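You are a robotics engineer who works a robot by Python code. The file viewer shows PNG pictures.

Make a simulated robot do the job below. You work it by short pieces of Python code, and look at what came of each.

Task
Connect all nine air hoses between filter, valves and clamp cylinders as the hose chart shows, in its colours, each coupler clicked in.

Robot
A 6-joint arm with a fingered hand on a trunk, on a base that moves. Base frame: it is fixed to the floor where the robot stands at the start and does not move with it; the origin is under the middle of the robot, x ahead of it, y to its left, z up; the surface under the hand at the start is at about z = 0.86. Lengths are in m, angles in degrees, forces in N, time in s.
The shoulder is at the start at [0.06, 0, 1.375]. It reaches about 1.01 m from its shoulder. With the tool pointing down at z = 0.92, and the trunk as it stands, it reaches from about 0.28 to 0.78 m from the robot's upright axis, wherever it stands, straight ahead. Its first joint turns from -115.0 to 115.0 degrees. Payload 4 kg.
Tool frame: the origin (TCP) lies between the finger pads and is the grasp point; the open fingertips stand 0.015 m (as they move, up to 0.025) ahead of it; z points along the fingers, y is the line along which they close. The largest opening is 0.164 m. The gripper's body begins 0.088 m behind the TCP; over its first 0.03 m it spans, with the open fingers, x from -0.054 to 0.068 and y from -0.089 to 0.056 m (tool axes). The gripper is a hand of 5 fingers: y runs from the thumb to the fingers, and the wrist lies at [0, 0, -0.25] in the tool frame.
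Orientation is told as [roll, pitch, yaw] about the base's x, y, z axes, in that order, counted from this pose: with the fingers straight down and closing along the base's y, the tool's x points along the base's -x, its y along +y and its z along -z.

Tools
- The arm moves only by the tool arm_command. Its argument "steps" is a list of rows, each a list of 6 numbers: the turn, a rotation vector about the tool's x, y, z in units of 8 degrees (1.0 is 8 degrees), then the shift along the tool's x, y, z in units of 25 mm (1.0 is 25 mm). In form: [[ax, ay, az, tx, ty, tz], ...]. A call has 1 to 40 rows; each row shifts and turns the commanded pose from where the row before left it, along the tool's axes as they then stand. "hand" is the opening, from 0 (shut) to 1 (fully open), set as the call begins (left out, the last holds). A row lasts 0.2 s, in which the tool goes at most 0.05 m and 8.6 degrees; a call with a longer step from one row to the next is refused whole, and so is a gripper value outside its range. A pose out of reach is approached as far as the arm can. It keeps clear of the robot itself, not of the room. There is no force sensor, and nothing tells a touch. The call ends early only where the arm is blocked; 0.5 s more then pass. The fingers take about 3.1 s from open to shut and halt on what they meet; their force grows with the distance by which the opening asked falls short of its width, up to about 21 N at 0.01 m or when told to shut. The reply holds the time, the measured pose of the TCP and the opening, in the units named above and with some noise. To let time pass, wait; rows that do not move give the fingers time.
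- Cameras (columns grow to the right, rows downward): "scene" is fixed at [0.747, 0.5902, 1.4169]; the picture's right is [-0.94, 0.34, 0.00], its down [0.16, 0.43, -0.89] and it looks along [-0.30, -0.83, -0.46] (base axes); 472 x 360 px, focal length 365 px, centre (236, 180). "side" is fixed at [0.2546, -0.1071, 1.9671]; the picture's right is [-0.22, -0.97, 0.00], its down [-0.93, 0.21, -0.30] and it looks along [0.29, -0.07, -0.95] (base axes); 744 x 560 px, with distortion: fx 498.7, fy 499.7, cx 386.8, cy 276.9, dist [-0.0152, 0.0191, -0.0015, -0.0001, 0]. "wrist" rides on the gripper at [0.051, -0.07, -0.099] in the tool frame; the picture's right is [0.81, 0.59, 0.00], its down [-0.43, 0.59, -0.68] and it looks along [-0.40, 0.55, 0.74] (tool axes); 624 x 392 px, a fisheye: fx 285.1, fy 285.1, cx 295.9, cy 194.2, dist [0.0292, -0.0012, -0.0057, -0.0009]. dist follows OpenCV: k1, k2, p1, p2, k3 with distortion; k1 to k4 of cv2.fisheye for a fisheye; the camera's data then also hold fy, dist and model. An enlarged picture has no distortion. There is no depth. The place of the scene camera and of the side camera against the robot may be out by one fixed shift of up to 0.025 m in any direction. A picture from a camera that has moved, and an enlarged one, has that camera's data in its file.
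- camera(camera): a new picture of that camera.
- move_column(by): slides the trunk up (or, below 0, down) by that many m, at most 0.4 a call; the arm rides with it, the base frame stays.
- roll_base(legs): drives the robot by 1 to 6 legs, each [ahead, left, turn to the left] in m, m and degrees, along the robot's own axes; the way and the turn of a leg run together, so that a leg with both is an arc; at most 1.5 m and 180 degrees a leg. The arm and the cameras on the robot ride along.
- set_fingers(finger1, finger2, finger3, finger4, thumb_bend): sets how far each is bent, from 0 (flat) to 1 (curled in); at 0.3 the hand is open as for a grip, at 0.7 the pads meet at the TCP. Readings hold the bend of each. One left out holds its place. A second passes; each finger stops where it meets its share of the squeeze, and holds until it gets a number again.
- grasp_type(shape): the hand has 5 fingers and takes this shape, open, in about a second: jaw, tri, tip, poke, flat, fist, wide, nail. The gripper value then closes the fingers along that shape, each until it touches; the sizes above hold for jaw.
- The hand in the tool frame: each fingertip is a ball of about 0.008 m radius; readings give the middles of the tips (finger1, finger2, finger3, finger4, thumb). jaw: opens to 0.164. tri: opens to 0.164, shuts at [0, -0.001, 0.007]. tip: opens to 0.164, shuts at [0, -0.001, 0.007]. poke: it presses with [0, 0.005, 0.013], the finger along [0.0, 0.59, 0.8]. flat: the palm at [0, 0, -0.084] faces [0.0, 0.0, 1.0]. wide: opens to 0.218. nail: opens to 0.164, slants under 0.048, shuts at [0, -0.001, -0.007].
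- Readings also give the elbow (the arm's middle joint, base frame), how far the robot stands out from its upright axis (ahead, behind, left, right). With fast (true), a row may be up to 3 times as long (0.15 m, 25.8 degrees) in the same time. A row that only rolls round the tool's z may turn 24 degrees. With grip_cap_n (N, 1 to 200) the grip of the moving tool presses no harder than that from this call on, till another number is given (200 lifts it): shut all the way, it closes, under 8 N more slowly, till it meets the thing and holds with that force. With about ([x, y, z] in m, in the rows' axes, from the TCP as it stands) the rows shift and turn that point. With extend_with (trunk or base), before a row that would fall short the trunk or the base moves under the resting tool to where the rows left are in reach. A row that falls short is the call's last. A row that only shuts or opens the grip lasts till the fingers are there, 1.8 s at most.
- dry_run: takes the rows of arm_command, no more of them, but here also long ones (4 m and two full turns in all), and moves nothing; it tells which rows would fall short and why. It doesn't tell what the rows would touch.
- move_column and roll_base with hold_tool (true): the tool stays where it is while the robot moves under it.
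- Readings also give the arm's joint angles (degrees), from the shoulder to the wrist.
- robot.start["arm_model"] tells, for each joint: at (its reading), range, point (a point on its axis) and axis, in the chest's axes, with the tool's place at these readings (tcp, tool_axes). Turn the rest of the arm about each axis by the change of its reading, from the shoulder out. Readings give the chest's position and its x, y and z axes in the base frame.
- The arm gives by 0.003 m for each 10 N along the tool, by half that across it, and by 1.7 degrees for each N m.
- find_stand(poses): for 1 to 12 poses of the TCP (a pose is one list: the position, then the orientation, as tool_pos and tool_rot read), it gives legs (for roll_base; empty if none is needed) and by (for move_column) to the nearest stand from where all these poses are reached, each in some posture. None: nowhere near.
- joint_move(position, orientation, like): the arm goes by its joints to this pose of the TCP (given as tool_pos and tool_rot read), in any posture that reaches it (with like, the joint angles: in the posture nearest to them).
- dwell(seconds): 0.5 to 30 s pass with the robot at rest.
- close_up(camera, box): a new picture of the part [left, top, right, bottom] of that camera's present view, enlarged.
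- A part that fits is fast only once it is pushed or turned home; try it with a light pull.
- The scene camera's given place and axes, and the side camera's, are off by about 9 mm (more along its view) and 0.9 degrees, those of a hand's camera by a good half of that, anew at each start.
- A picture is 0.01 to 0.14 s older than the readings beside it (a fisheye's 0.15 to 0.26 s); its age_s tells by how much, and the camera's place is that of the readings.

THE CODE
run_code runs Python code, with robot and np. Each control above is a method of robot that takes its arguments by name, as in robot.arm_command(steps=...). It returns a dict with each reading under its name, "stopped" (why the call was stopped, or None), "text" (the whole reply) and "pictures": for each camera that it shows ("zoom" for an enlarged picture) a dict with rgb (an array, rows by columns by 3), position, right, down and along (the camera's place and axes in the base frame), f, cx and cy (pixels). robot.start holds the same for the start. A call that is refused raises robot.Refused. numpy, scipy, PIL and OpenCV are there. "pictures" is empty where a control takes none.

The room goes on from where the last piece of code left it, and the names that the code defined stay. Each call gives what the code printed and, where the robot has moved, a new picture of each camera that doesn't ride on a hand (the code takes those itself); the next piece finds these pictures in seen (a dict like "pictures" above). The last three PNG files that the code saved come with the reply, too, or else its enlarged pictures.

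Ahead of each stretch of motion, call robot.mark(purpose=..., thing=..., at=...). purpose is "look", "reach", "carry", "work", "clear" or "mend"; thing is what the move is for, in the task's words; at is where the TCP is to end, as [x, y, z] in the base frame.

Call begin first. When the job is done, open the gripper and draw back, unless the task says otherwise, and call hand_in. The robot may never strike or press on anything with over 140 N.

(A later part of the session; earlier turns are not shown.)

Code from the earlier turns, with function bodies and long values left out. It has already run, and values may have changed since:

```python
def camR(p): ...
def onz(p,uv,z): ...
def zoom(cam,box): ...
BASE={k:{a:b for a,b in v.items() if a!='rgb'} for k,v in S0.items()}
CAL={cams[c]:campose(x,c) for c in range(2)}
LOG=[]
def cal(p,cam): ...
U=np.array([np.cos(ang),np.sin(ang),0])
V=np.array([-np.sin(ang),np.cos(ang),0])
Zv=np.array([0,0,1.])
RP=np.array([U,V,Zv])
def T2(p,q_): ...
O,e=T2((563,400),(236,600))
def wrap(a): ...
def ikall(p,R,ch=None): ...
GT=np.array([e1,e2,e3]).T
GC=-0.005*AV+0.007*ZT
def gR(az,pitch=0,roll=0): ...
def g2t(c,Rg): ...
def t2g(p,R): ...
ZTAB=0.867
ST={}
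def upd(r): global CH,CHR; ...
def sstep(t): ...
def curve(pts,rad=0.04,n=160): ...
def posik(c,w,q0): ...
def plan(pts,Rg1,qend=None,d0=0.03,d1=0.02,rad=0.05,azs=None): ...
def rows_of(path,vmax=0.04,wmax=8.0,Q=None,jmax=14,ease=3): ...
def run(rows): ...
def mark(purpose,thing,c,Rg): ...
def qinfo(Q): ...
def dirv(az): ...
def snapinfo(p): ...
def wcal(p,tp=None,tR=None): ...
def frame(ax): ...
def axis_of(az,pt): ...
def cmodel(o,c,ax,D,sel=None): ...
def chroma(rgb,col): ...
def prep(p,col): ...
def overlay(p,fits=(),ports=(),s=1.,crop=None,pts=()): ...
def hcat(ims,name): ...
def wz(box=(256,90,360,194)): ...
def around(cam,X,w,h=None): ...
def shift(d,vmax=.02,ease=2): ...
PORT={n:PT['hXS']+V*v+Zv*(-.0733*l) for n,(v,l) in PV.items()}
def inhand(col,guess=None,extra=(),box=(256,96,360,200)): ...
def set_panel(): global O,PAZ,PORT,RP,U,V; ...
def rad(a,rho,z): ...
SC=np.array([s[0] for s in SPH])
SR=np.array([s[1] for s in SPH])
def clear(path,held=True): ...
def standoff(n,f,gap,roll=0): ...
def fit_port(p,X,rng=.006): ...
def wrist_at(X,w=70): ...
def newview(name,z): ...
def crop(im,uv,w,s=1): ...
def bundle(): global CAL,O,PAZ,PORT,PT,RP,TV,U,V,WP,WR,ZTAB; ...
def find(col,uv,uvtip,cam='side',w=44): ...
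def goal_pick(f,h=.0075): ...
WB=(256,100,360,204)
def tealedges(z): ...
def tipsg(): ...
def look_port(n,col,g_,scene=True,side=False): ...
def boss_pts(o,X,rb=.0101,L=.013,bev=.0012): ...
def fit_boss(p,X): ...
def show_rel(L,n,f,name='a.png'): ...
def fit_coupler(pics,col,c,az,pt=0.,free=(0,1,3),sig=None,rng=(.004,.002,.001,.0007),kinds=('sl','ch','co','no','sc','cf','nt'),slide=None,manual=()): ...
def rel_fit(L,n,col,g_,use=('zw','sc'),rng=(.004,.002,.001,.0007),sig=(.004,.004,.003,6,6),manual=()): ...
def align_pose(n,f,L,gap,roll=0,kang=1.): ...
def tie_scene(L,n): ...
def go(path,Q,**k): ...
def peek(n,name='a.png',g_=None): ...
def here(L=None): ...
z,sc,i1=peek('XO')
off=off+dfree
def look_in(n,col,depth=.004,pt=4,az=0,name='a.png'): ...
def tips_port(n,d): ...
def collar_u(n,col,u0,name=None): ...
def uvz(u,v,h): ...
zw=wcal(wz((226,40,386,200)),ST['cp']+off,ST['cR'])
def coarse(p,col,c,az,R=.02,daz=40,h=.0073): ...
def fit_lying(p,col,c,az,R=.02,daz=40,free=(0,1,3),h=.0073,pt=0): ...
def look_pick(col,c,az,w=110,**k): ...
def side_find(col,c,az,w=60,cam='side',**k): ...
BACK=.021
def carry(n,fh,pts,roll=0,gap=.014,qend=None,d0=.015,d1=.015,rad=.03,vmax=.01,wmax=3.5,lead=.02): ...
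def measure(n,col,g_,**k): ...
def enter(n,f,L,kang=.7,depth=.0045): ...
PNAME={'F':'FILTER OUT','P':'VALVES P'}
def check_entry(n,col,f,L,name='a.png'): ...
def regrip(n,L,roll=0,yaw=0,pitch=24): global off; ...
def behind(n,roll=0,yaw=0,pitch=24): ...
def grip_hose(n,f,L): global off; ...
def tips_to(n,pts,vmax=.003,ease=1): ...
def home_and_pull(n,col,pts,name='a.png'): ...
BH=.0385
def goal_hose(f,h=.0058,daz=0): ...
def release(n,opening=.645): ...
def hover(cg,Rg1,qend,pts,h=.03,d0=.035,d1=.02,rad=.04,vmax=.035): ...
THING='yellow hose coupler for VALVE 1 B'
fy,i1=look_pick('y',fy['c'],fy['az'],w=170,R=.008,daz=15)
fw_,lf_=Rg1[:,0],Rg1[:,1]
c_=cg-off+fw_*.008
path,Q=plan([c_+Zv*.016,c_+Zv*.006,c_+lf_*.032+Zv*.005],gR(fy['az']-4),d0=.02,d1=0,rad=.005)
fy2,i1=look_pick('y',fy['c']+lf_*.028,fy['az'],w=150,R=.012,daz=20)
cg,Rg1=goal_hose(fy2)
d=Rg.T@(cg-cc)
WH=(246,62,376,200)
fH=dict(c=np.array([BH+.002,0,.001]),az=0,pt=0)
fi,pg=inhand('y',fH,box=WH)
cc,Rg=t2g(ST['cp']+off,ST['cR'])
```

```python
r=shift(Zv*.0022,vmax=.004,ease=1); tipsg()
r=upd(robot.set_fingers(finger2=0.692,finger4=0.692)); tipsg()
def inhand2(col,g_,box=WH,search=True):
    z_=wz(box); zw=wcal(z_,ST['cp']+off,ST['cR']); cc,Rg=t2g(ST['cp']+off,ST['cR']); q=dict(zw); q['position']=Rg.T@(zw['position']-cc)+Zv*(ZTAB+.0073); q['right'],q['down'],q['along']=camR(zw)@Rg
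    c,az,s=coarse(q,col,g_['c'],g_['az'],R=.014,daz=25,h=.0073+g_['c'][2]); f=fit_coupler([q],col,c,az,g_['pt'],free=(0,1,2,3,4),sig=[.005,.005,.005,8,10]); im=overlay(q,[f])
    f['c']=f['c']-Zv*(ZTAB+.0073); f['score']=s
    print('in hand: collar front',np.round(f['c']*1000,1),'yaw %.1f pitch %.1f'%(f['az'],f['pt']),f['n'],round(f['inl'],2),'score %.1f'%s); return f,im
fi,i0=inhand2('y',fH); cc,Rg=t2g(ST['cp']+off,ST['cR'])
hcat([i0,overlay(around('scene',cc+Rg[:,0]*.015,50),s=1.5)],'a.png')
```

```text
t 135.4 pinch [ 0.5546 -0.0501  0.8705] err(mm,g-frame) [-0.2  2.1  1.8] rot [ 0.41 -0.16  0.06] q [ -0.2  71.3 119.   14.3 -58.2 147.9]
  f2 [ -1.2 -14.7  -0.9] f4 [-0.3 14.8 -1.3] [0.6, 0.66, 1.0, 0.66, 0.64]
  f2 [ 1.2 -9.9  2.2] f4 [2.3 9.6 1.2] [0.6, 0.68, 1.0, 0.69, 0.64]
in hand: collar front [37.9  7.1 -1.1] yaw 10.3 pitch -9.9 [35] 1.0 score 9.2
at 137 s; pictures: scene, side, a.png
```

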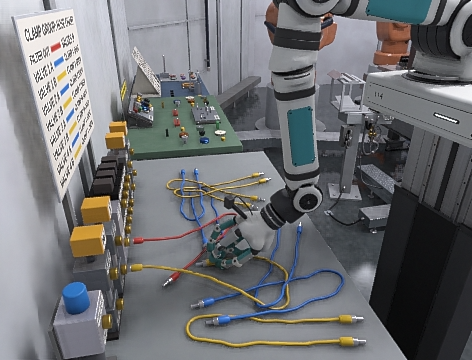

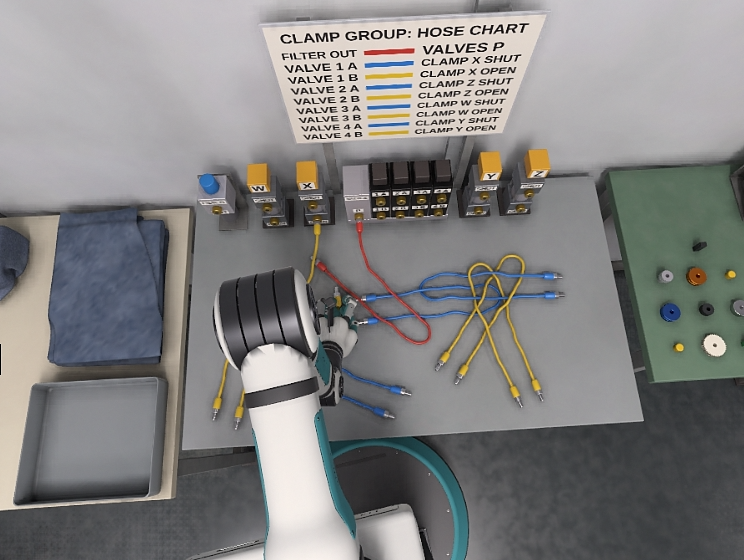

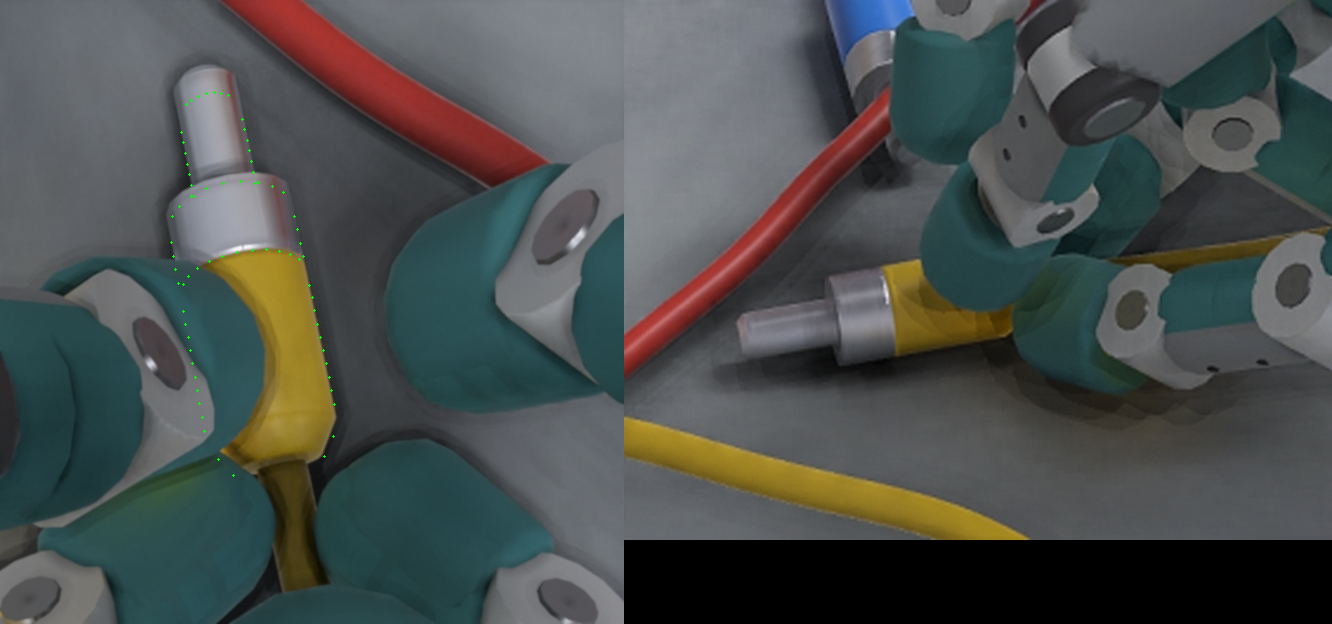

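```python
mark('carry',THING,PORT['1B']-U*.04,gR(PAZ))
r=shift(Zv*.02-Rg[:,0]*.004,vmax=.004); tipsg()
def inhand3(col,g_,name='a.png'):
    """in-hand pose from wrist and scene"""
    f,im=inhand2(col,g_); cc,Rg=t2g(ST['cp']+off,ST['cR']); ax=Rg@axis_of(f['az'],f['pt']); sc=around('scene',cc+Rg@f['c']-ax*.008,min(60,365*.1/np.linalg.norm(cc-CAL['scene'][0])))
    hcat([im,overlay(sc,[dict(c=cc+Rg@f['c'],az=np.degrees(np.arctan2(ax[1],ax[0])),pt=np.degrees(np.arcsin(ax[2])))],s=1.5)],name); return f
fi=inhand3('y',dict(c=np.array([.041,.007,0]),az=10,pt=0))
```

```text
t 138.5 pinch [ 0.5513 -0.0487  0.8879] err(mm,g-frame) [ 0.2  2.5 -0.8] rot [0.33 0.   0.17] q [ -0.4  68.1 122.   14.5 -57.9 147.9]
  f2 [ 1.2 -9.9  2.2] f4 [ 0.5 10.   1.2] [0.6, 0.68, 1.0, 0.69, 0.64]
in hand: collar front [38.  10.   3.3] yaw 15.4 pitch 1.8 [10] 0.93 score 8.1
at 139 s; pictures: scene, side, a.png
```

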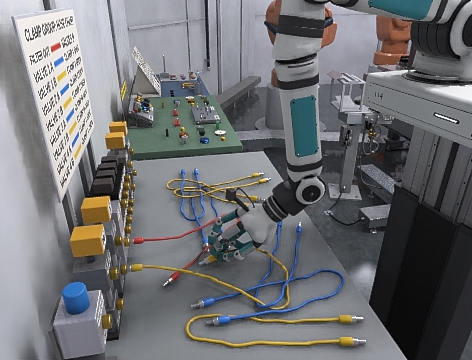

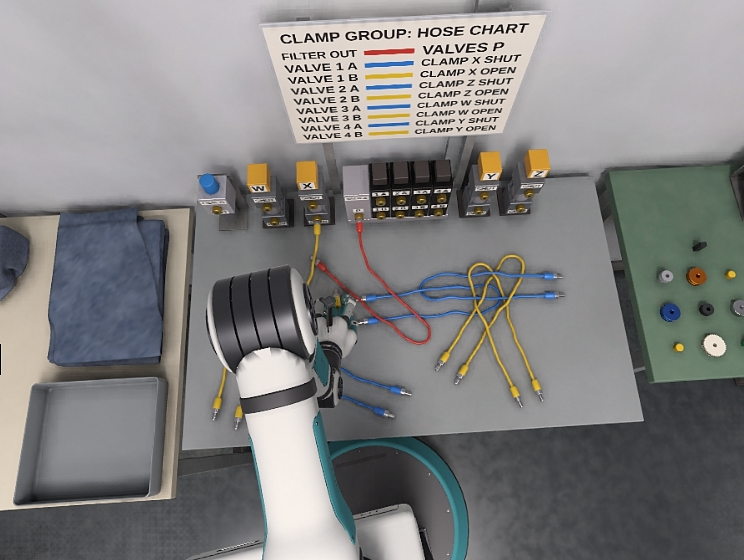

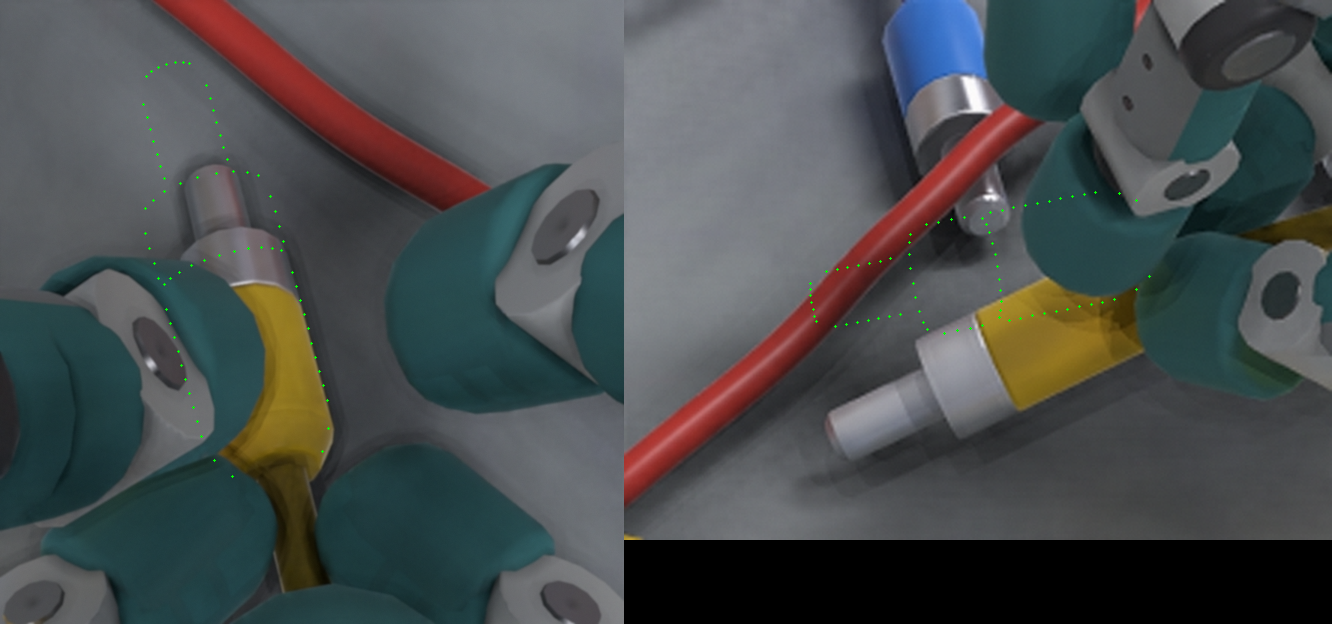

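```python
cc,Rg=t2g(ST['cp'],ST['cR']); Rg1=gR(-20,22)
path,Q=plan([cc+Zv*.02,cc+Zv*.034-V*.012],Rg1,d0=.004,d1=0,rad=.015); qinfo(Q); clear(path,False)
r=go(path,Q,vmax=.005,wmax=3); tipsg()
cc,Rg=t2g(ST['cp']+off,ST['cR']); z=wz((236,100,386,220)); zw=wcal(z,ST['cp']+off,ST['cR']); sc=around('scene',cc+U*.015,60)
hcat([overlay(zw),overlay(sc,s=1.5,pts=[cc,cc+U*.055])],'a.png')
```

```text
q min [ -4.  67. 121.  15. -87. 147.] max [ -0.  78. 123.  22. -57. 151.] end [ -4.  78. 121.  22. -87. 151.] ok False
max u (mm) [-175. -175. -175. -176. -177. -179. -180. -181. -183. -184. -184.] worst -175
min h (mm) [18. 21. 25. 29. 32. 36. 39. 43. 45. 44. 44.] worst 18
nose pitch [0, 0, 1, 4, 6, 9, 12, 15, 18, 20, 22]
Traceback (most recent call last):
  File "code73", line 4, in <module>
    r=go(path,Q,vmax=.005,wmax=3); tipsg()
  File "code42", line 4, in go
    assert np.all(Q>lo) and np.all(Q<hi),(Q.min(0),Q.max(0))
           ^^^^^^^^^^^^^^^^^^^^^^^^^^^^^
AssertionError: (array([ -3.9475,  67.4913, 120.6135,  14.7453, -86.8486, 147.4146]), array([ -0.2215,  77.701 , 123.0336,  22.3599, -57.4855, 151.3405]))
at 139 s; pictures: none, as the robot has not moved
```

```python
cc,Rg=t2g(ST['cp'],ST['cR']); Rg1=gR(PAZ-6,22)
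path,Q=plan([cc+Zv*.055,PORT['1B']-U*.125+V*.004+Zv*.018-off,PORT['1B']-U*.088+Zv*.004-off],Rg1,d0=.03,d1=0,rad=.04); qinfo(Q); clear(path,False)
r=go(path,Q,vmax=.01,wmax=3); tipsg()
cc,Rg=t2g(ST['cp']+off,ST['cR']); z=wz((226,60,396,220)); zw=wcal(z,ST['cp']+off,ST['cR']); sc=around('scene',cc+U*.04,60)
hcat([overlay(zw),overlay(sc,s=1.5,pts=[cc,cc+U*.055])],'a.png')
```

```text
q min [ -0.  61. 104.  -2. -73. 144.] max [ 18.  78. 127.  15. -56. 147.] end [ 18.  78. 104.  -2. -72. 144.] ok True
max u (mm) [-175. -175. -171. -161. -150. -138. -127. -116. -102.  -85.  -66.] worst -66
min h (mm) [18. 38. 57. 68. 67. 64. 61. 58. 54. 44. 34.] worst 18
nose pitch [0, 0, 1, 3, 6, 9, 12, 15, 18, 20, 22]
t 143.6 pinch [ 0.6494 -0.1784  0.9121] err(mm,g-frame) [-0.9  0.6  0. ] rot [ 0.33 -0.02 -0.09] q [ 17.8  77.7 104.6  -2.4 -72.5 144.2]
  f2 [ 1.5 -9.7  1.7] f4 [0.9 8.6 1.4] [0.6, 0.69, 1.0, 0.69, 0.64]
at 144 s; pictures: scene, side, a.png
```

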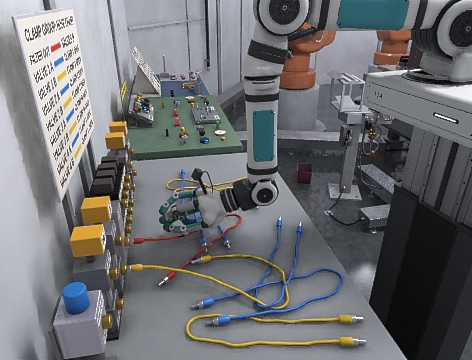

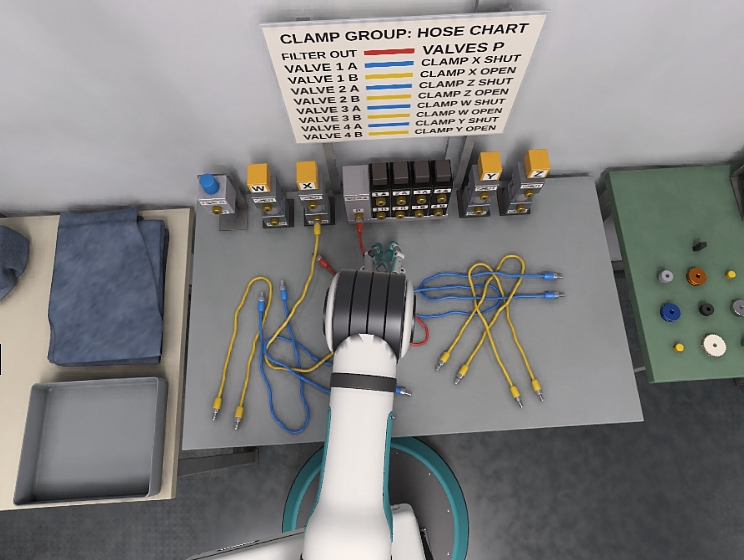

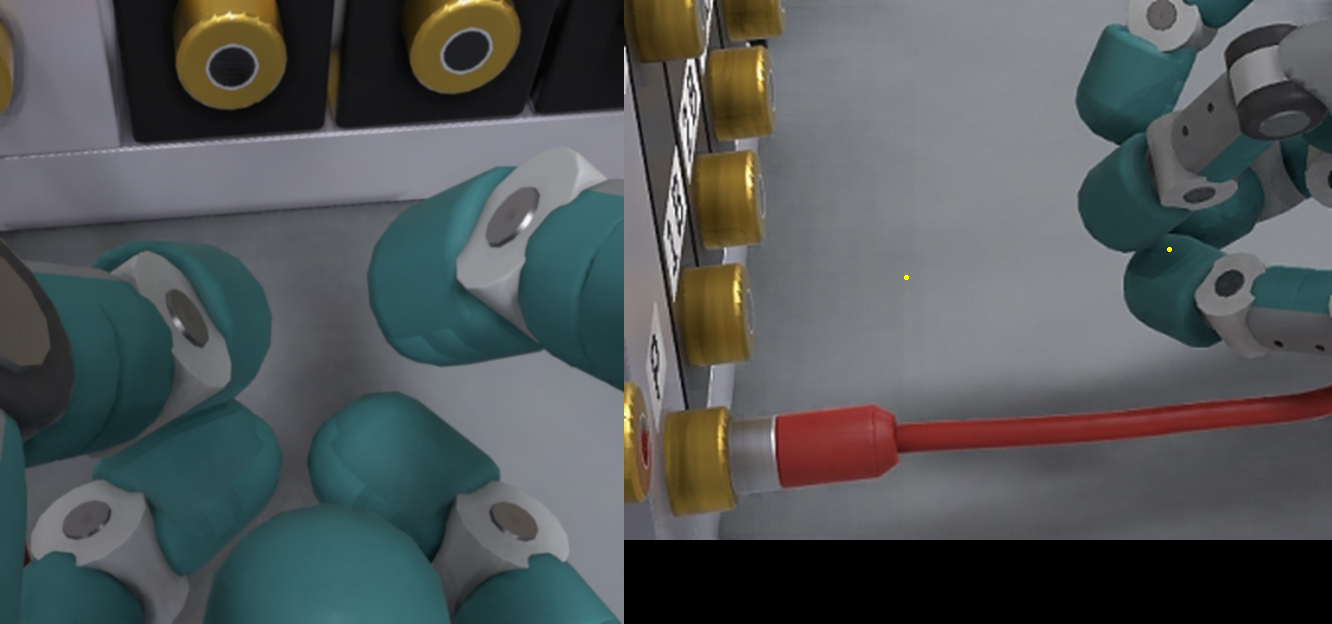

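```python
import inspect
from PIL import Image
a=robot.camera(camera='side')['pictures']['side']; b=robot.camera(camera='scene')['pictures']['scene']; w=robot.camera(camera='wrist')['pictures']['wrist']
z1=zoom('side',[180,170,620,470]); z2=zoom('scene',[110,170,300,315])
Image.fromarray(z1['rgb']).resize((1320,int(1320*z1['rgb'].shape[0]/z1['rgb'].shape[1]))).save('a.png')
Image.fromarray(z2['rgb']).resize((1100,int(1100*z2['rgb'].shape[0]/z2['rgb'].shape[1]))).save('b.png')
Image.fromarray(w['rgb']).resize((1248,784)).save('c.png')
print(z1['rgb'].shape,z2['rgb'].shape)
```

```text
(564, 744, 3) (360, 472, 3)
at 144 s; pictures: a.png, b.png, c.png
```

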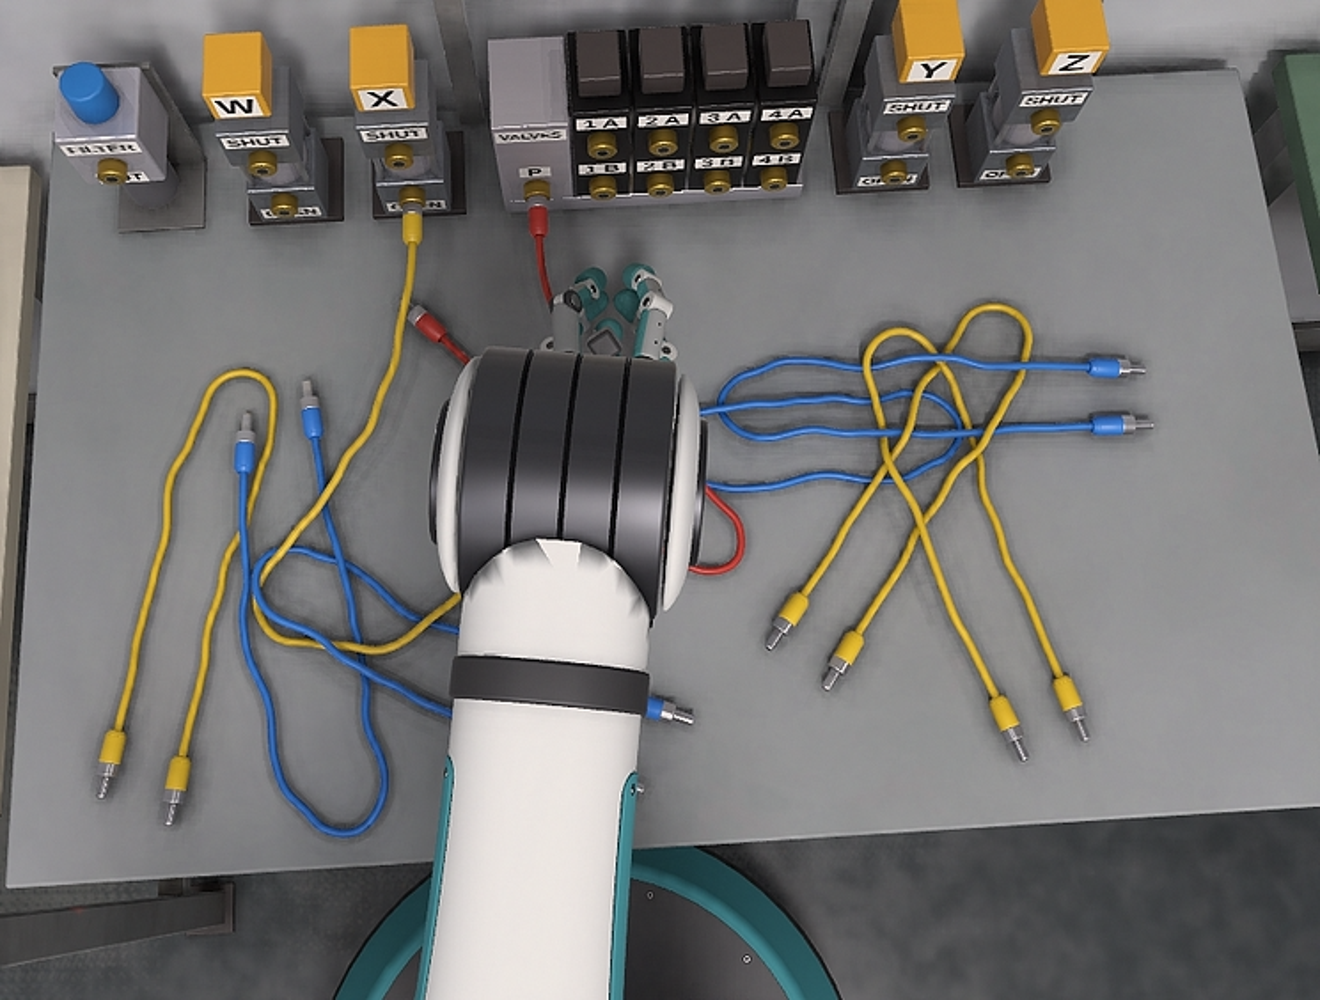

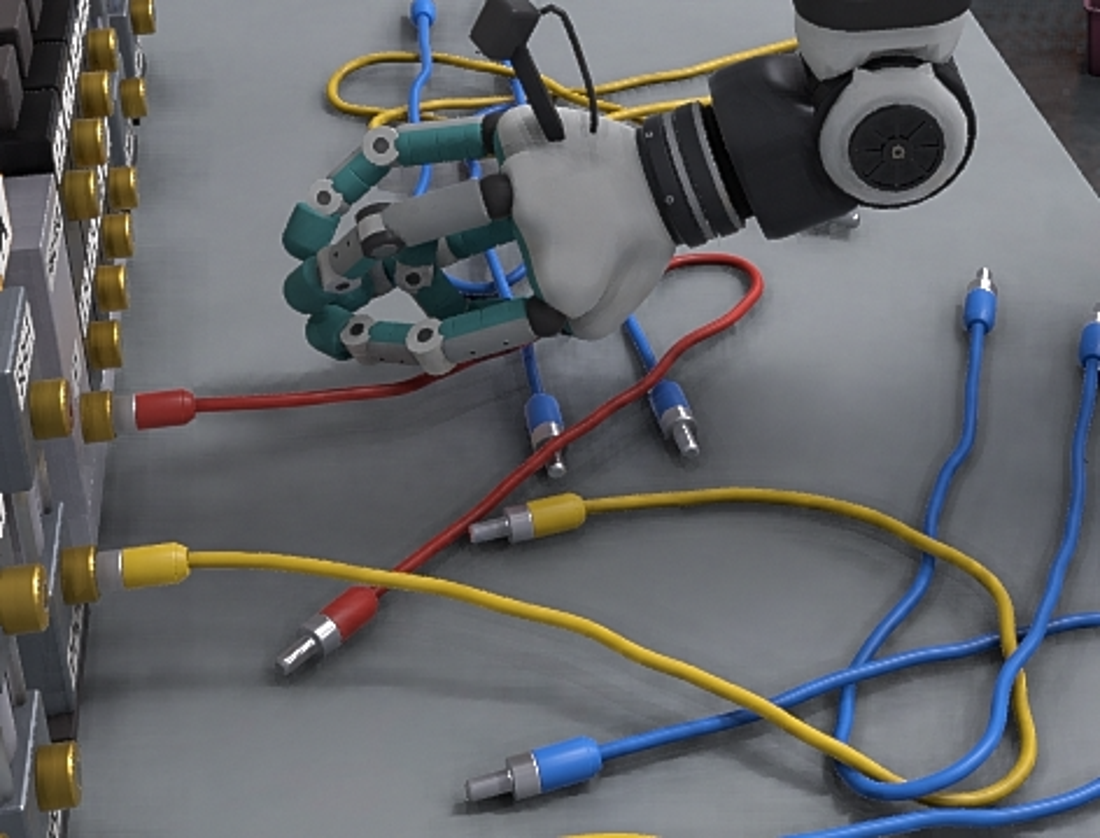

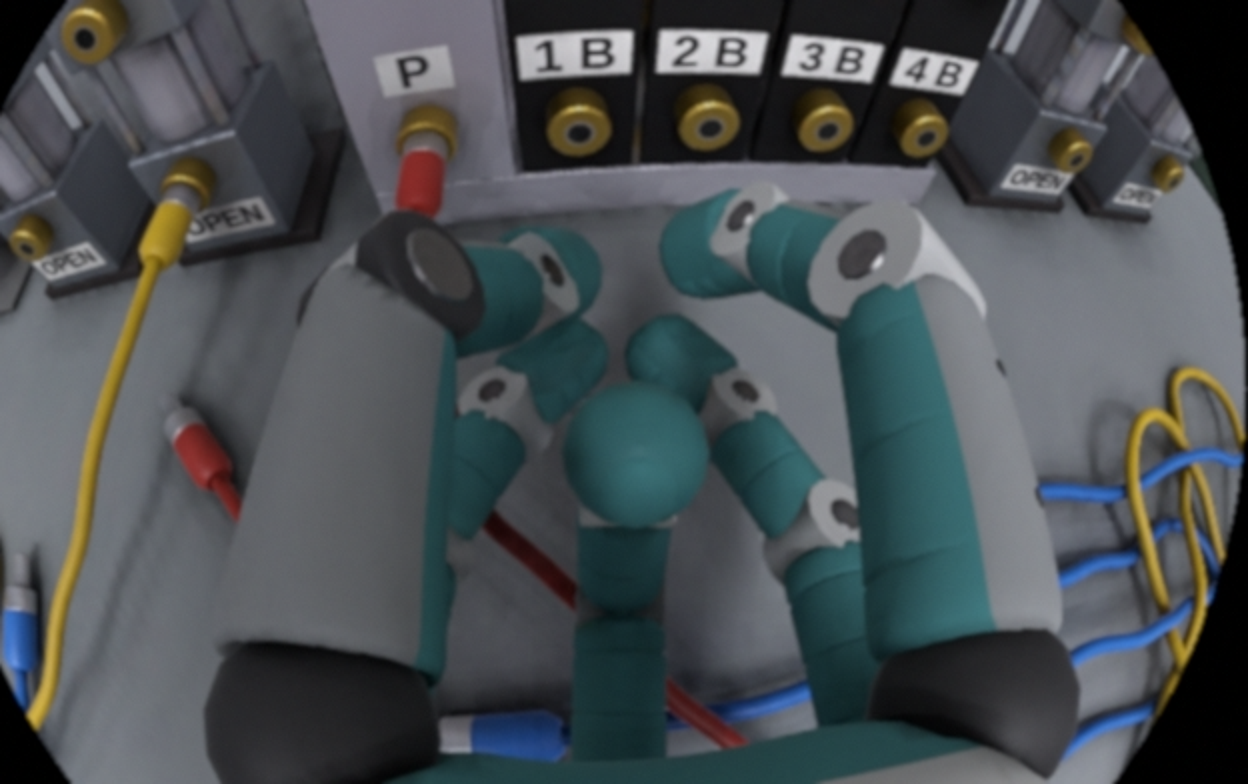

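```python
b=cal(dict(BASE['scene']),'scene')
def scpx(x,y): return (110+x*190/1100,170+y*190/1100)
for nm,xy in dict(y24c=(512,524),y24t=(472,535),b4t=(556,470),b4s=(543,410),b6t=(688,445),r1c=(315,640),b2c=(515,780)).items():
    X=onz(b,scpx(*xy),ZTAB+.0073)[0]; print(nm,np.round(X,4),np.round((RP@(X-O))[:2],4))
c=onz(b,scpx(512,524),ZTAB+.0073)[0]
f,im=side_find('y',c,0,w=50,cam='scene'); F24=f
hcat([im],'a.png')
print((np.round((SC-GC)@GT*1000)),SR)
print((ST['tips']-GC)@GT*1000, ST['bend'])
# history of tips vs bend
seen_=set()
for r in LOG:
    bd=r['bend']; k=tuple(np.round(list(bd.values()) if isinstance(bd,dict) else bd,3))
    if k in seen_: continue
    seen_.add(k); t=(np.array(r['fingertips'])-GC)@GT*1000
    print(r['clock'],k,np.round(t[1],1),np.round(t[3],1))
```

```text
y24c [ 0.6013 -0.0665  0.8683] [-0.1556 -0.0474]
y24t [ 0.6184 -0.0656  0.8683] [-0.139  -0.0437]
b4t [ 0.5744 -0.0939  0.8683] [-0.1776 -0.079 ]
b4s [ 0.5677 -0.1365  0.8683] [-0.1772 -0.1221]
b6t [ 0.5162 -0.0903  0.8683] [-0.2356 -0.085 ]
r1c [ 0.6897 -0.0274  0.8683] [-0.0749  0.0057]
b2c [0.6376 0.0674 0.8683] [-0.1421  0.0906]
y collar front uv [-0.1535 -0.0463] h 7.3 az -0.8 pt 0.0 [53] 1.0 score 10.5
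[[ -42.  -26.   94.]
 [ -76.  -43.   56.]
 [ -97.   -0.   33.]
 [ -76.   43.   56.]
 [ -42.   26.   94.]
 [   2.  -35.   71.]
 [   2.   35.   71.]
 [  18.  -29.   44.]
 [  18.   29.   44.]
 [  22.  -21.   25.]
 [  22.   21.   25.]
 [ -41.  -52.   21.]
 [ -41.   52.   21.]
 [  -2.  -23.   -2.]
 [  -2.   23.   -2.]
 [ -49.   -0.   16.]
 [ -87.   -0.   85.]
 [-136.   -0.  129.]
 [-188.   -0.  176.]
 [ -29.   -0.  150.]] [0.012 0.012 0.012 0.012 0.012 0.011 0.011 0.009 0.009 0.009 0.009 0.01  0.01  0.008 0.008 0.01  0.056 0.04  0.05  0.028]
[[ 18.4825 -17.1854  20.5269]
 [  1.5469  -9.7403   1.718 ]
 [-22.2274  -0.5103  56.0157]
 [  0.8674   8.5522   1.4117]
 [ 14.508   11.7115  15.8138]] [0.6, 0.69, 1.0, 0.69, 0.64]
5.3 (np.float64(0.57), np.float64(1.0), np.float64(0.62), np.float64(0.57), np.float64(0.57)) [-32.6  21.1  45. ] [-3.9 33.2 -4. ]
6.6 (np.float64(0.57), np.float64(0.82), np.float64(0.62), np.float64(0.57), np.float64(0.57)) [-12.9   4.4  19.9] [-3.9 33.2 -4. ]
7.9 (np.float64(0.57), np.float64(0.63), np.float64(0.83), np.float64(0.62), np.float64(0.57)) [ -2.2 -22.8  -0.5] [-1.7 24.6 -2.1]
14.0 (np.float64(0.57), np.float64(0.62), np.float64(1.0), np.float64(0.62), np.float64(0.57)) [ -2.2 -22.8  -0.5] [-1.7 24.6 -2.1]
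17.5 (np.float64(0.57), np.float64(0.65), np.float64(1.0), np.float64(0.66), np.float64(0.57)) [  2.6 -13.6  -1.6] [ 3.9 12.4 -0.9]
27.1 (np.float64(0.57), np.float64(0.69), np.float64(1.0), np.float64(0.7), np.float64(0.57)) [ 2.1 -7.4  0.5] [1.3 6.6 2.2]
28.4 (np.float64(0.57), np.float64(0.61), np.float64(1.0), np.float64(0.61), np.float64(0.57)) [ -0.2 -24.   -2.9] [-1.2 23.  -3.6]
32.1 (np.float64(0.57), np.float64(0.63), np.float64(1.0), np.float64(0.62), np.float64(0.57)) [ -2.3 -22.9  -0.6] [-2.3 23.6 -0.9]
33.4 (np.float64(0.57), np.float64(0.65), np.float64(1.0), np.float64(0.67), np.float64(0.57)) [  0.1 -15.5  -1.3] [ 3.8 11.3  1.1]
35.1 (np.float64(0.57), np.float64(0.66), np.float64(1.0), np.float64(0.67), np.float64(0.57)) [  1.2 -15.5   0.2] [-0.1 10.3 -2.1]
37.0 (np.float64(0.57), np.float64(0.62), np.float64(1.0), np.float64(0.61), np.float64(0.57)) [ -3.1 -22.5  -2.1] [-0.6 22.9 -1.8]
39.9 (np.float64(0.57), np.float64(0.64), np.float64(1.0), np.float64(0.68), np.float64(0.57)) [  0.1 -18.5  -1.4] [2.  9.7 1.8]
41.7 (np.float64(0.57), np.float64(0.63), np.float64(1.0), np.float64(0.69), np.float64(0.57)) [  0.4 -19.   -2.5] [2.4 8.4 1.9]
57.7 (np.float64(0.61), np.float64(0.61), np.float64(1.0), np.float64(0.7), np.float64(0.61)) [  2.3 -19.9  -3.8] [1.8 6.1 2.6]
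60.2 (np.float64(0.61), np.float64(0.61), np.float64(1.0), np.float64(0.71), np.float64(0.61)) [  2.3 -19.9  -3.8] [1.8 6.1 2.6]
65.9 (np.float64(0.61), np.float64(0.55), np.float64(1.0), np.float64(0.66), np.float64(0.61)) [ -0.8 -33.8  -7. ] [-0.  16.1 -1.2]
67.8 (np.float64(0.61), np.float64(0.6), np.float64(1.0), np.float64(0.66), np.float64(0.61)) [ -2.4 -27.2  -2.5] [-0.  16.1 -1.2]
69.5 (np.float64(0.61), np.float64(0.66), np.float64(1.0), np.float64(0.68), np.float64(0.61)) [  1.3 -12.6   0.1] [1.  8.9 1.1]
71.2 (np.float64(0.61), np.float64(0.69), np.float64(1.0), np.float64(0.69), np.float64(0.61)) [ 1.4 -9.8  1.1] [1.  8.9 1.1]
73.5 (np.float64(0.61), np.float64(0.67), np.float64(1.0), np.float64(0.67), np.float64(0.61)) [ -0.7 -11.5  -2.4] [ 0.7 10.4 -2.2]
75.0 (np.float64(0.61), np.float64(0.64), np.float64(1.0), np.float64(0.64), np.float64(0.61)) [ -1.  -19.5  -0.5] [-0.9 19.1 -0.6]
78.0 (np.float64(0.61), np.float64(0.68), np.float64(1.0), np.float64(0.68), np.float64(0.61)) [  1.2 -10.    0.8] [1.4 9.4 0.5]
79.5 (np.float64(0.61), np.float64(0.69), np.float64(1.0), np.float64(0.68), np.float64(0.61)) [ 1.9 -9.6  1.2] [1.1 9.6 0.6]
82.2 (np.float64(0.61), np.float64(0.67), np.float64(1.0), np.float64(0.69), np.float64(0.61)) [  2.  -10.7   1.2] [0.5 7.9 0.3]
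83.0 (np.float64(0.61), np.float64(0.68), np.float64(1.0), np.float64(0.69), np.float64(0.61)) [  2.5 -10.5   1.6] [0.8 7.5 0.3]
87.3 (np.float64(0.6), np.float64(0.62), np.float64(1.0), np.float64(0.61), np.float64(0.64)) [ -1.9 -22.8  -2.2] [-1.6 24.  -2.7]
91.6 (np.float64(0.6), np.float64(0.62), np.float64(1.0), np.float64(0.62), np.float64(0.64)) [ -0.6 -24.   -2. ] [-1.9 23.8 -1.3]
94.8 (np.float64(0.6), np.float64(0.7), np.float64(1.0), np.float64(0.69), np.float64(0.64)) [-1.3 -7.2 -0. ] [1.8 8.9 1.2]
95.4 (np.float64(0.6), np.float64(0.7), np.float64(1.0), np.float64(0.68), np.float64(0.64)) [ 0.  -4.8 -0.9] [ 2.4 10.5  0.6]
98.7 (np.float64(0.6), np.float64(0.68), np.float64(1.0), np.float64(0.63), np.float64(0.64)) [ -4.3 -12.7  -1.6] [-1.1 23.8 -0.7]
100.6 (np.float64(0.6), np.float64(0.64), np.float64(1.0), np.float64(0.62), np.float64(0.64)) [ -5.8 -18.2  -3.6] [-1.  23.7 -0.8]
101.9 (np.float64(0.6), np.float64(0.66), np.float64(1.0), np.float64(0.67), np.float64(0.64)) [  2.1 -14.1   0.2] [ 0.4 11.5 -0.3]
103.6 (np.float64(0.6), np.float64(0.68), np.float64(1.0), np.float64(0.65), np.float64(0.64)) [ -1.6 -10.3   0. ] [ 1.1 16.2 -0.1]
112.3 (np.float64(0.6), np.float64(0.64), np.float64(1.0), np.float64(0.64), np.float64(0.64)) [ -1.8 -19.1  -1.6] [-0.5 19.6 -1.2]
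116.3 (np.float64(0.6), np.float64(0.68), np.float64(1.0), np.float64(0.68), np.float64(0.64)) [ 1.9 -8.9  1.2] [ 2.3 10.2  0.9]
119.6 (np.float64(0.6), np.float64(0.68), np.float64(1.0), np.float64(0.69), np.float64(0.64)) [  3.3 -10.2   1.4] [1.  9.  1.4]
122.9 (np.float64(0.6), np.float64(0.67), np.float64(1.0), np.float64(0.69), np.float64(0.64)) [  2.5 -10.9   0.7] [1.8 8.7 1.3]
133.1 (np.float64(0.6), np.float64(0.64), np.float64(1.0), np.float64(0.65), np.float64(0.64)) [  0.6 -19.2   1.7] [ 0.6 19.6  1.2]
134.1 (np.float64(0.6), np.float64(0.67), np.float64(1.0), np.float64(0.67), np.float64(0.64)) [ -1.2 -14.5   0.5] [-1.5 13.  -0.6]
135.4 (np.float64(0.6), np.float64(0.66), np.float64(1.0), np.float64(0.66), np.float64(0.64)) [ -1.2 -14.7  -0.9] [-0.3 14.8 -1.3]
143.6 (np.float64(0.6), np.float64(0.69), np.float64(1.0), np.float64(0.69), np.float64(0.64)) [ 1.5 -9.7  1.7] [0.9 8.6 1.4]
at 144 s; pictures: a.png
```

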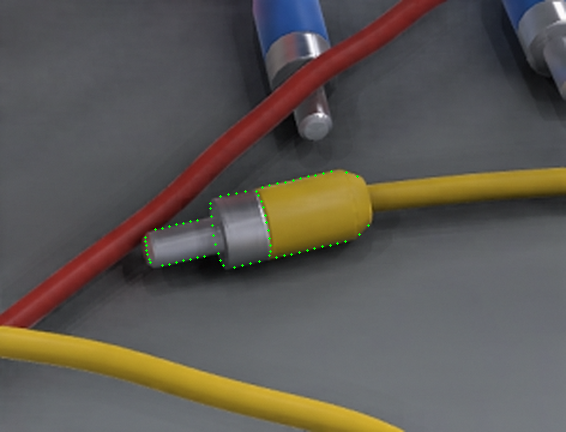

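```python
THING='yellow hose coupler for 1B'
cg,Rg1=goal_pick(F24,h=.0080)
print(ikall(*g2t(cg,Rg1)))
path,Q=plan([uvz(-.115,-.135,.085)-off,cg-off+Zv*.075,cg-off+Zv*.028],Rg1,d0=.01,d1=.02,rad=.04); qinfo(Q); clear(path,False)
mark('mend',THING,cg,Rg1)
upd(robot.set_fingers(finger2=0.642,finger4=0.632))
r=go(path,Q,vmax=.03,wmax=8); tipsg()
f,im=look_pick('y',F24['c'],F24['az'],R=.01,daz=15)
f2,im2=side_find('y',F24['c'],F24['az'],w=60,cam='scene',R=.01,daz=15)
hcat([im,im2],'a.png')
```

```text
[(array([ 11.,  71., 115., 171.,  55., -37.]), False), (array([ 11.,  71., 115.,  -9., -55., 143.]), True)]
q min [ 11.  61. 105. -10. -73. 143.] max [ 18.  78. 123.  -2. -53. 144.] end [ 11.  67. 119.  -9. -54. 143.] ok True
max u (mm) [ -66.  -76.  -87.  -98. -108. -116. -124. -132. -138. -141. -141.] worst -66
min h (mm) [34. 47. 61. 70. 73. 73. 73. 70. 60. 44. 26.] worst 26
nose pitch [22, 21, 19, 17, 13, 10, 7, 4, 2, 0, 0]
t 146.7 pinch [ 0.583  -0.0642  0.8966] err(mm,g-frame) [ 1.3  1.9 -0.1] rot [ 0.36 -0.29 -0.16] q [ 10.7  66.7 119.   -9.2 -53.9 143.2]
  f2 [ -0.8 -19.2  -1.2] f4 [-1.4 21.4 -1.7] [0.6, 0.64, 1.0, 0.63, 0.64]
y collar front uv [-0.1533 -0.049 ] h 7.3 az -0.5 pt 0.0 [59] 0.92 score 11.8
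y collar front uv [-0.1536 -0.0464] h 7.3 az -1.5 pt 0.0 [41] 0.98 score 6.5
at 147 s; pictures: scene, side, a.png
```

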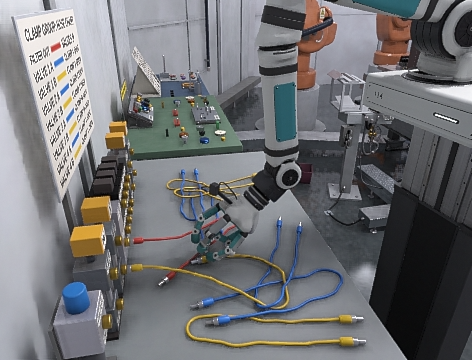

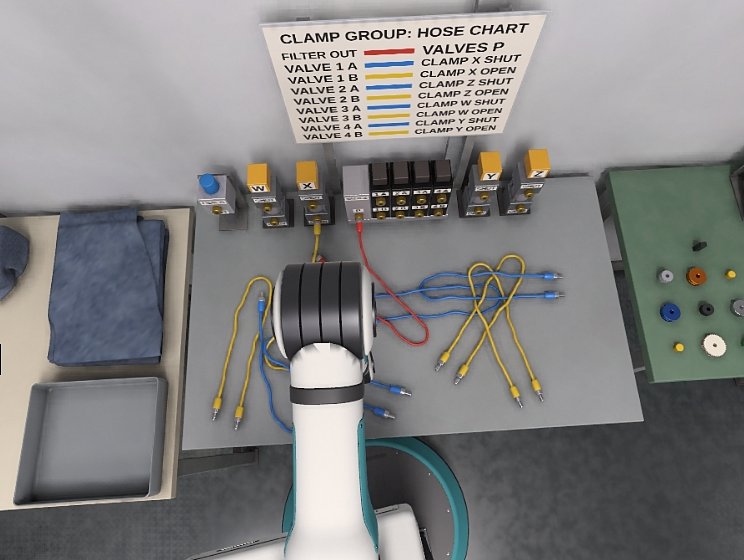

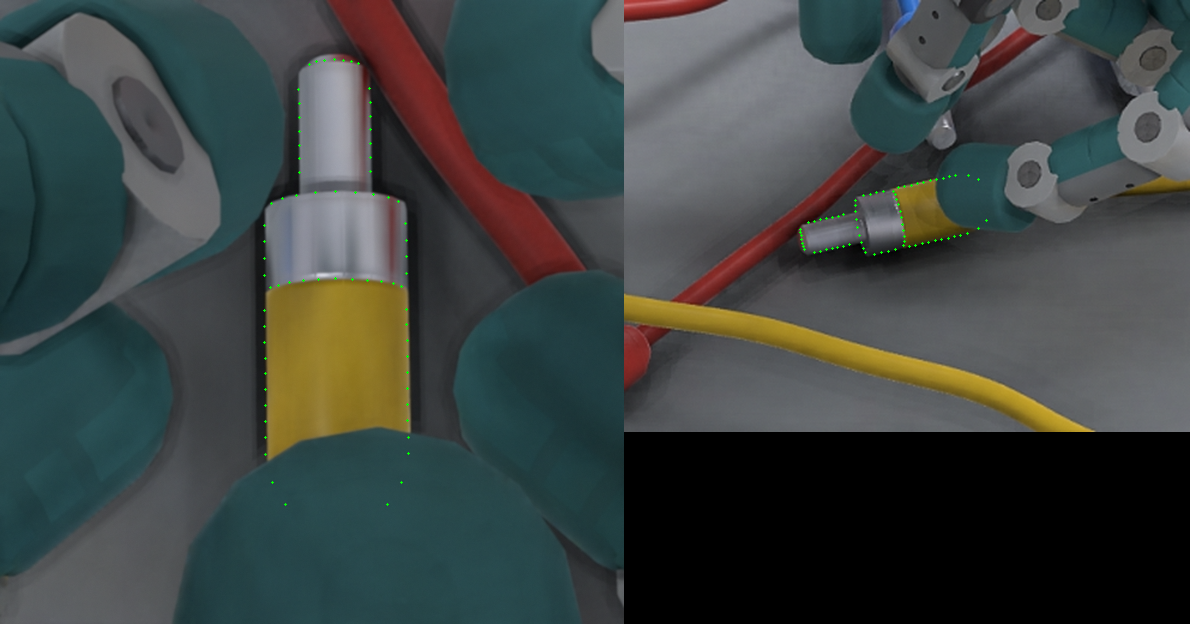

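```python
def down_pinch(f,col,h=.0082,close=.674,name='a.png'):
    cg,Rg1=goal_pick(f,h=h); path,Q=plan([cg-off+Zv*.012,cg-off],Rg1,d0=0,d1=.008,rad=.004); r=go(path,Q,vmax=.008,wmax=4); tipsg()
    upd(robot.set_fingers(finger2=close,finger4=close)); tipsg()
    fh,pg=inhand(col,dict(c=np.array([BACK,0,-.001]),az=0,pt=0),box=WB); cc,_=t2g(ST['cp']+off,ST['cR'])
    hcat([overlay(pg[0],[fh]),overlay(around('scene',cc,50),s=1.4)],name); return fh
fh=down_pinch(f,'y')
```

```text
t 148.2 pinch [ 0.5827 -0.0679  0.8715] err(mm,g-frame) [1.3 1.  2.6] rot [-0.12 -0.22 -0.16] q [ 11.2  70.9 115.5  -9.6 -54.7 142.3]
  f2 [  3.  -18.4   4.5] f4 [-1.4 21.4 -1.7] [0.6, 0.66, 1.0, 0.63, 0.64]
  f2 [  2.2 -12.9   3.5] f4 [ 0.2 12.9  0.1] [0.6, 0.68, 1.0, 0.67, 0.64]
in hand: collar front [20.6 -0.  -1.1] yaw 0.8 pitch 1.4 sd [0.27 0.05 0.68 0.17 0.89] [48] 0.96
at 150 s; pictures: scene, side, a.png
```

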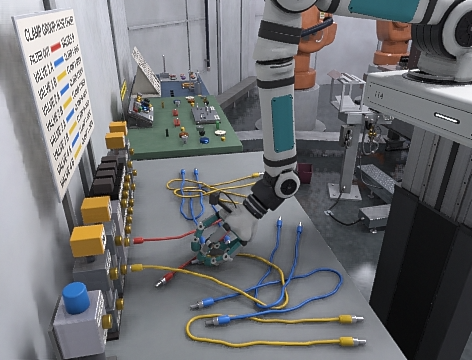

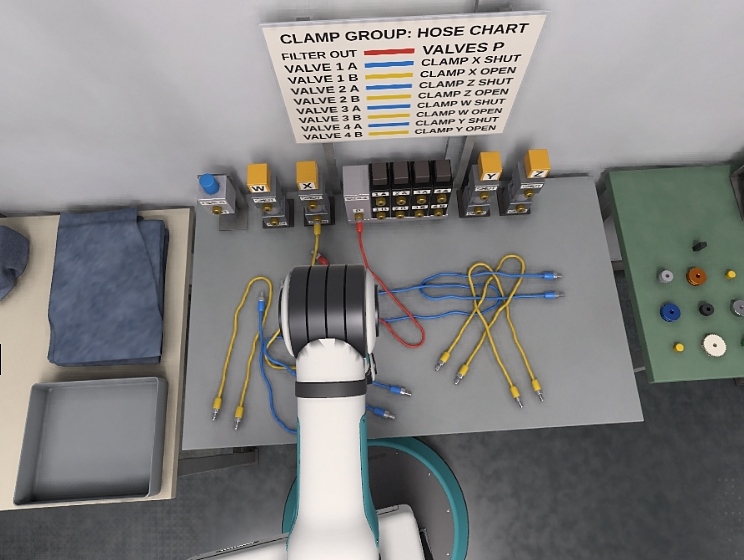

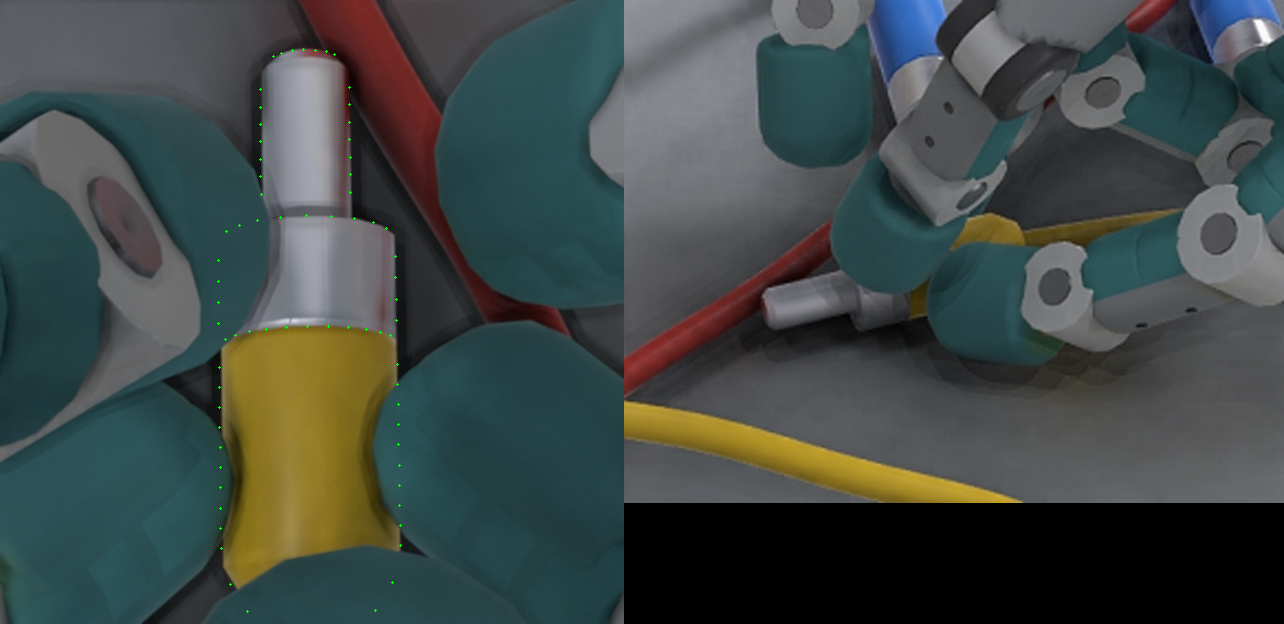

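```python
n='1B'
c1,Rg1=standoff(n,fh,.014,0); mark('carry',THING,c1,Rg1)
def chk(col,g_,name='a.png',w=50):
    fh,pg=inhand(col,g_,box=WB); cc,_=t2g(ST['cp']+off,ST['cR']); tipsg()
    hcat([overlay(pg[0],[fh]),overlay(around('scene',cc,w),s=1.4)],name); return fh
shift(Zv*.022,vmax=.004,ease=1); fh=chk('y',fh)
```

```text
t 151.6 pinch [ 0.5826 -0.0665  0.8915] err(mm,g-frame) [1.1 2.4 0.6] rot [ 0.28 -0.12 -0.02] q [ 11.3  67.5 118.2 -10.2 -53.9 143. ]
in hand: collar front [ 22.8  -0.1 -18.4] yaw -1.4 pitch -0.8 sd [0.25 0.05 0.72 0.15 0.91] [46] 0.98
  f2 [  0.6 -12.6   0.9] f4 [ 0.3 13.4  0.5] [0.6, 0.67, 1.0, 0.67, 0.64]
at 152 s; pictures: scene, side, a.png
```

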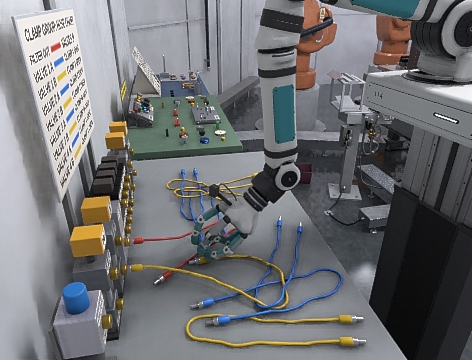

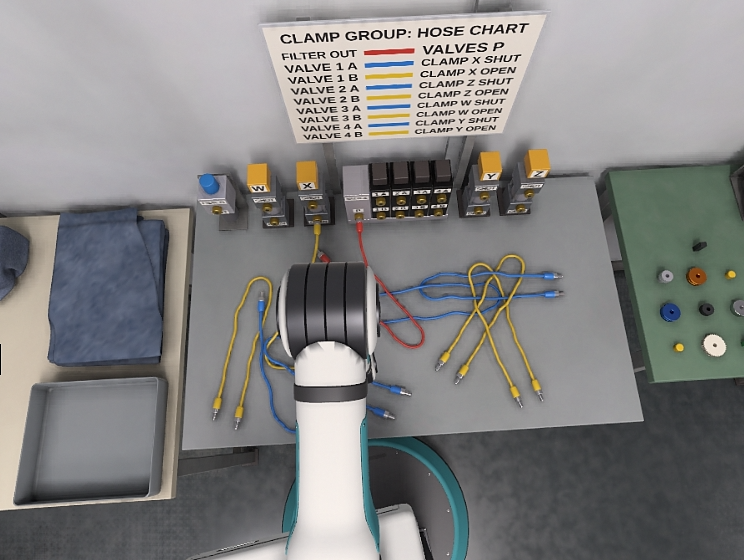

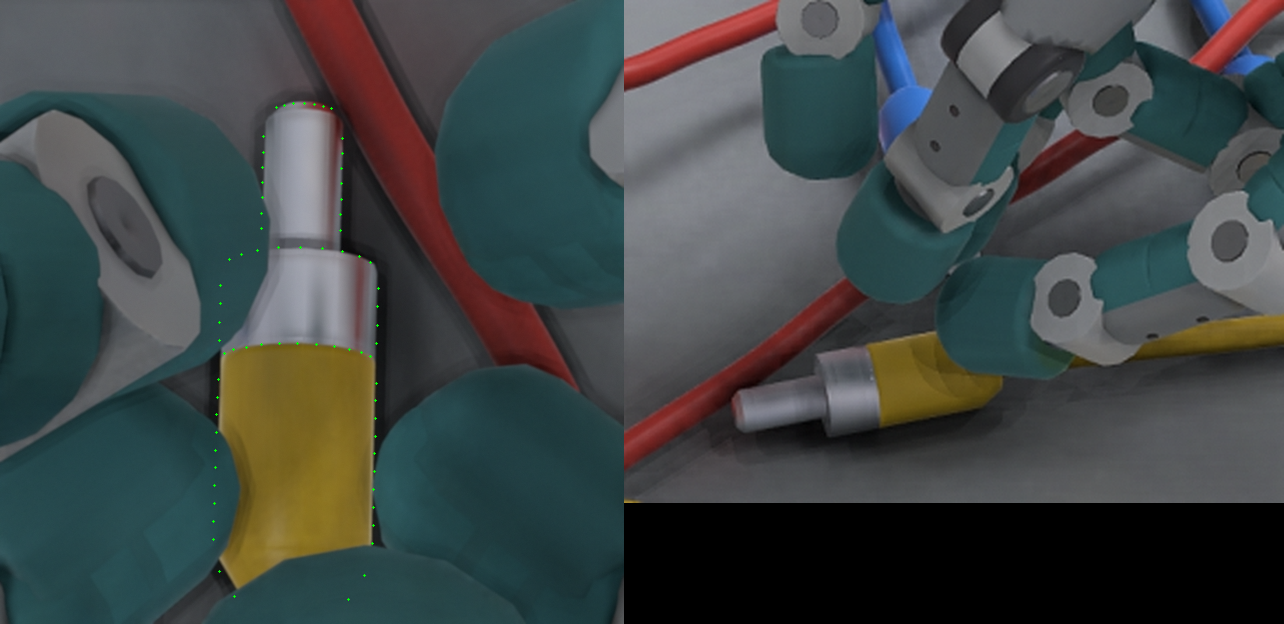

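```python
cc,_=t2g(ST['cp']+off,ST['cR'])
f,im=look_pick('y',F24['c'],F24['az'],R=.01,daz=15)
w=robot.camera(camera='wrist')['pictures']['wrist']
Image.fromarray(w['rgb']).resize((1248,784)).save('b.png')
hcat([overlay(around('scene',cc-V*.03,90),s=2.2)],'a.png')
```

```text
y collar front uv [-0.1485 -0.0483] h 7.3 az -2.8 pt 0.0 [39] 0.95 score 12.0
at 152 s; pictures: b.png, a.png
```

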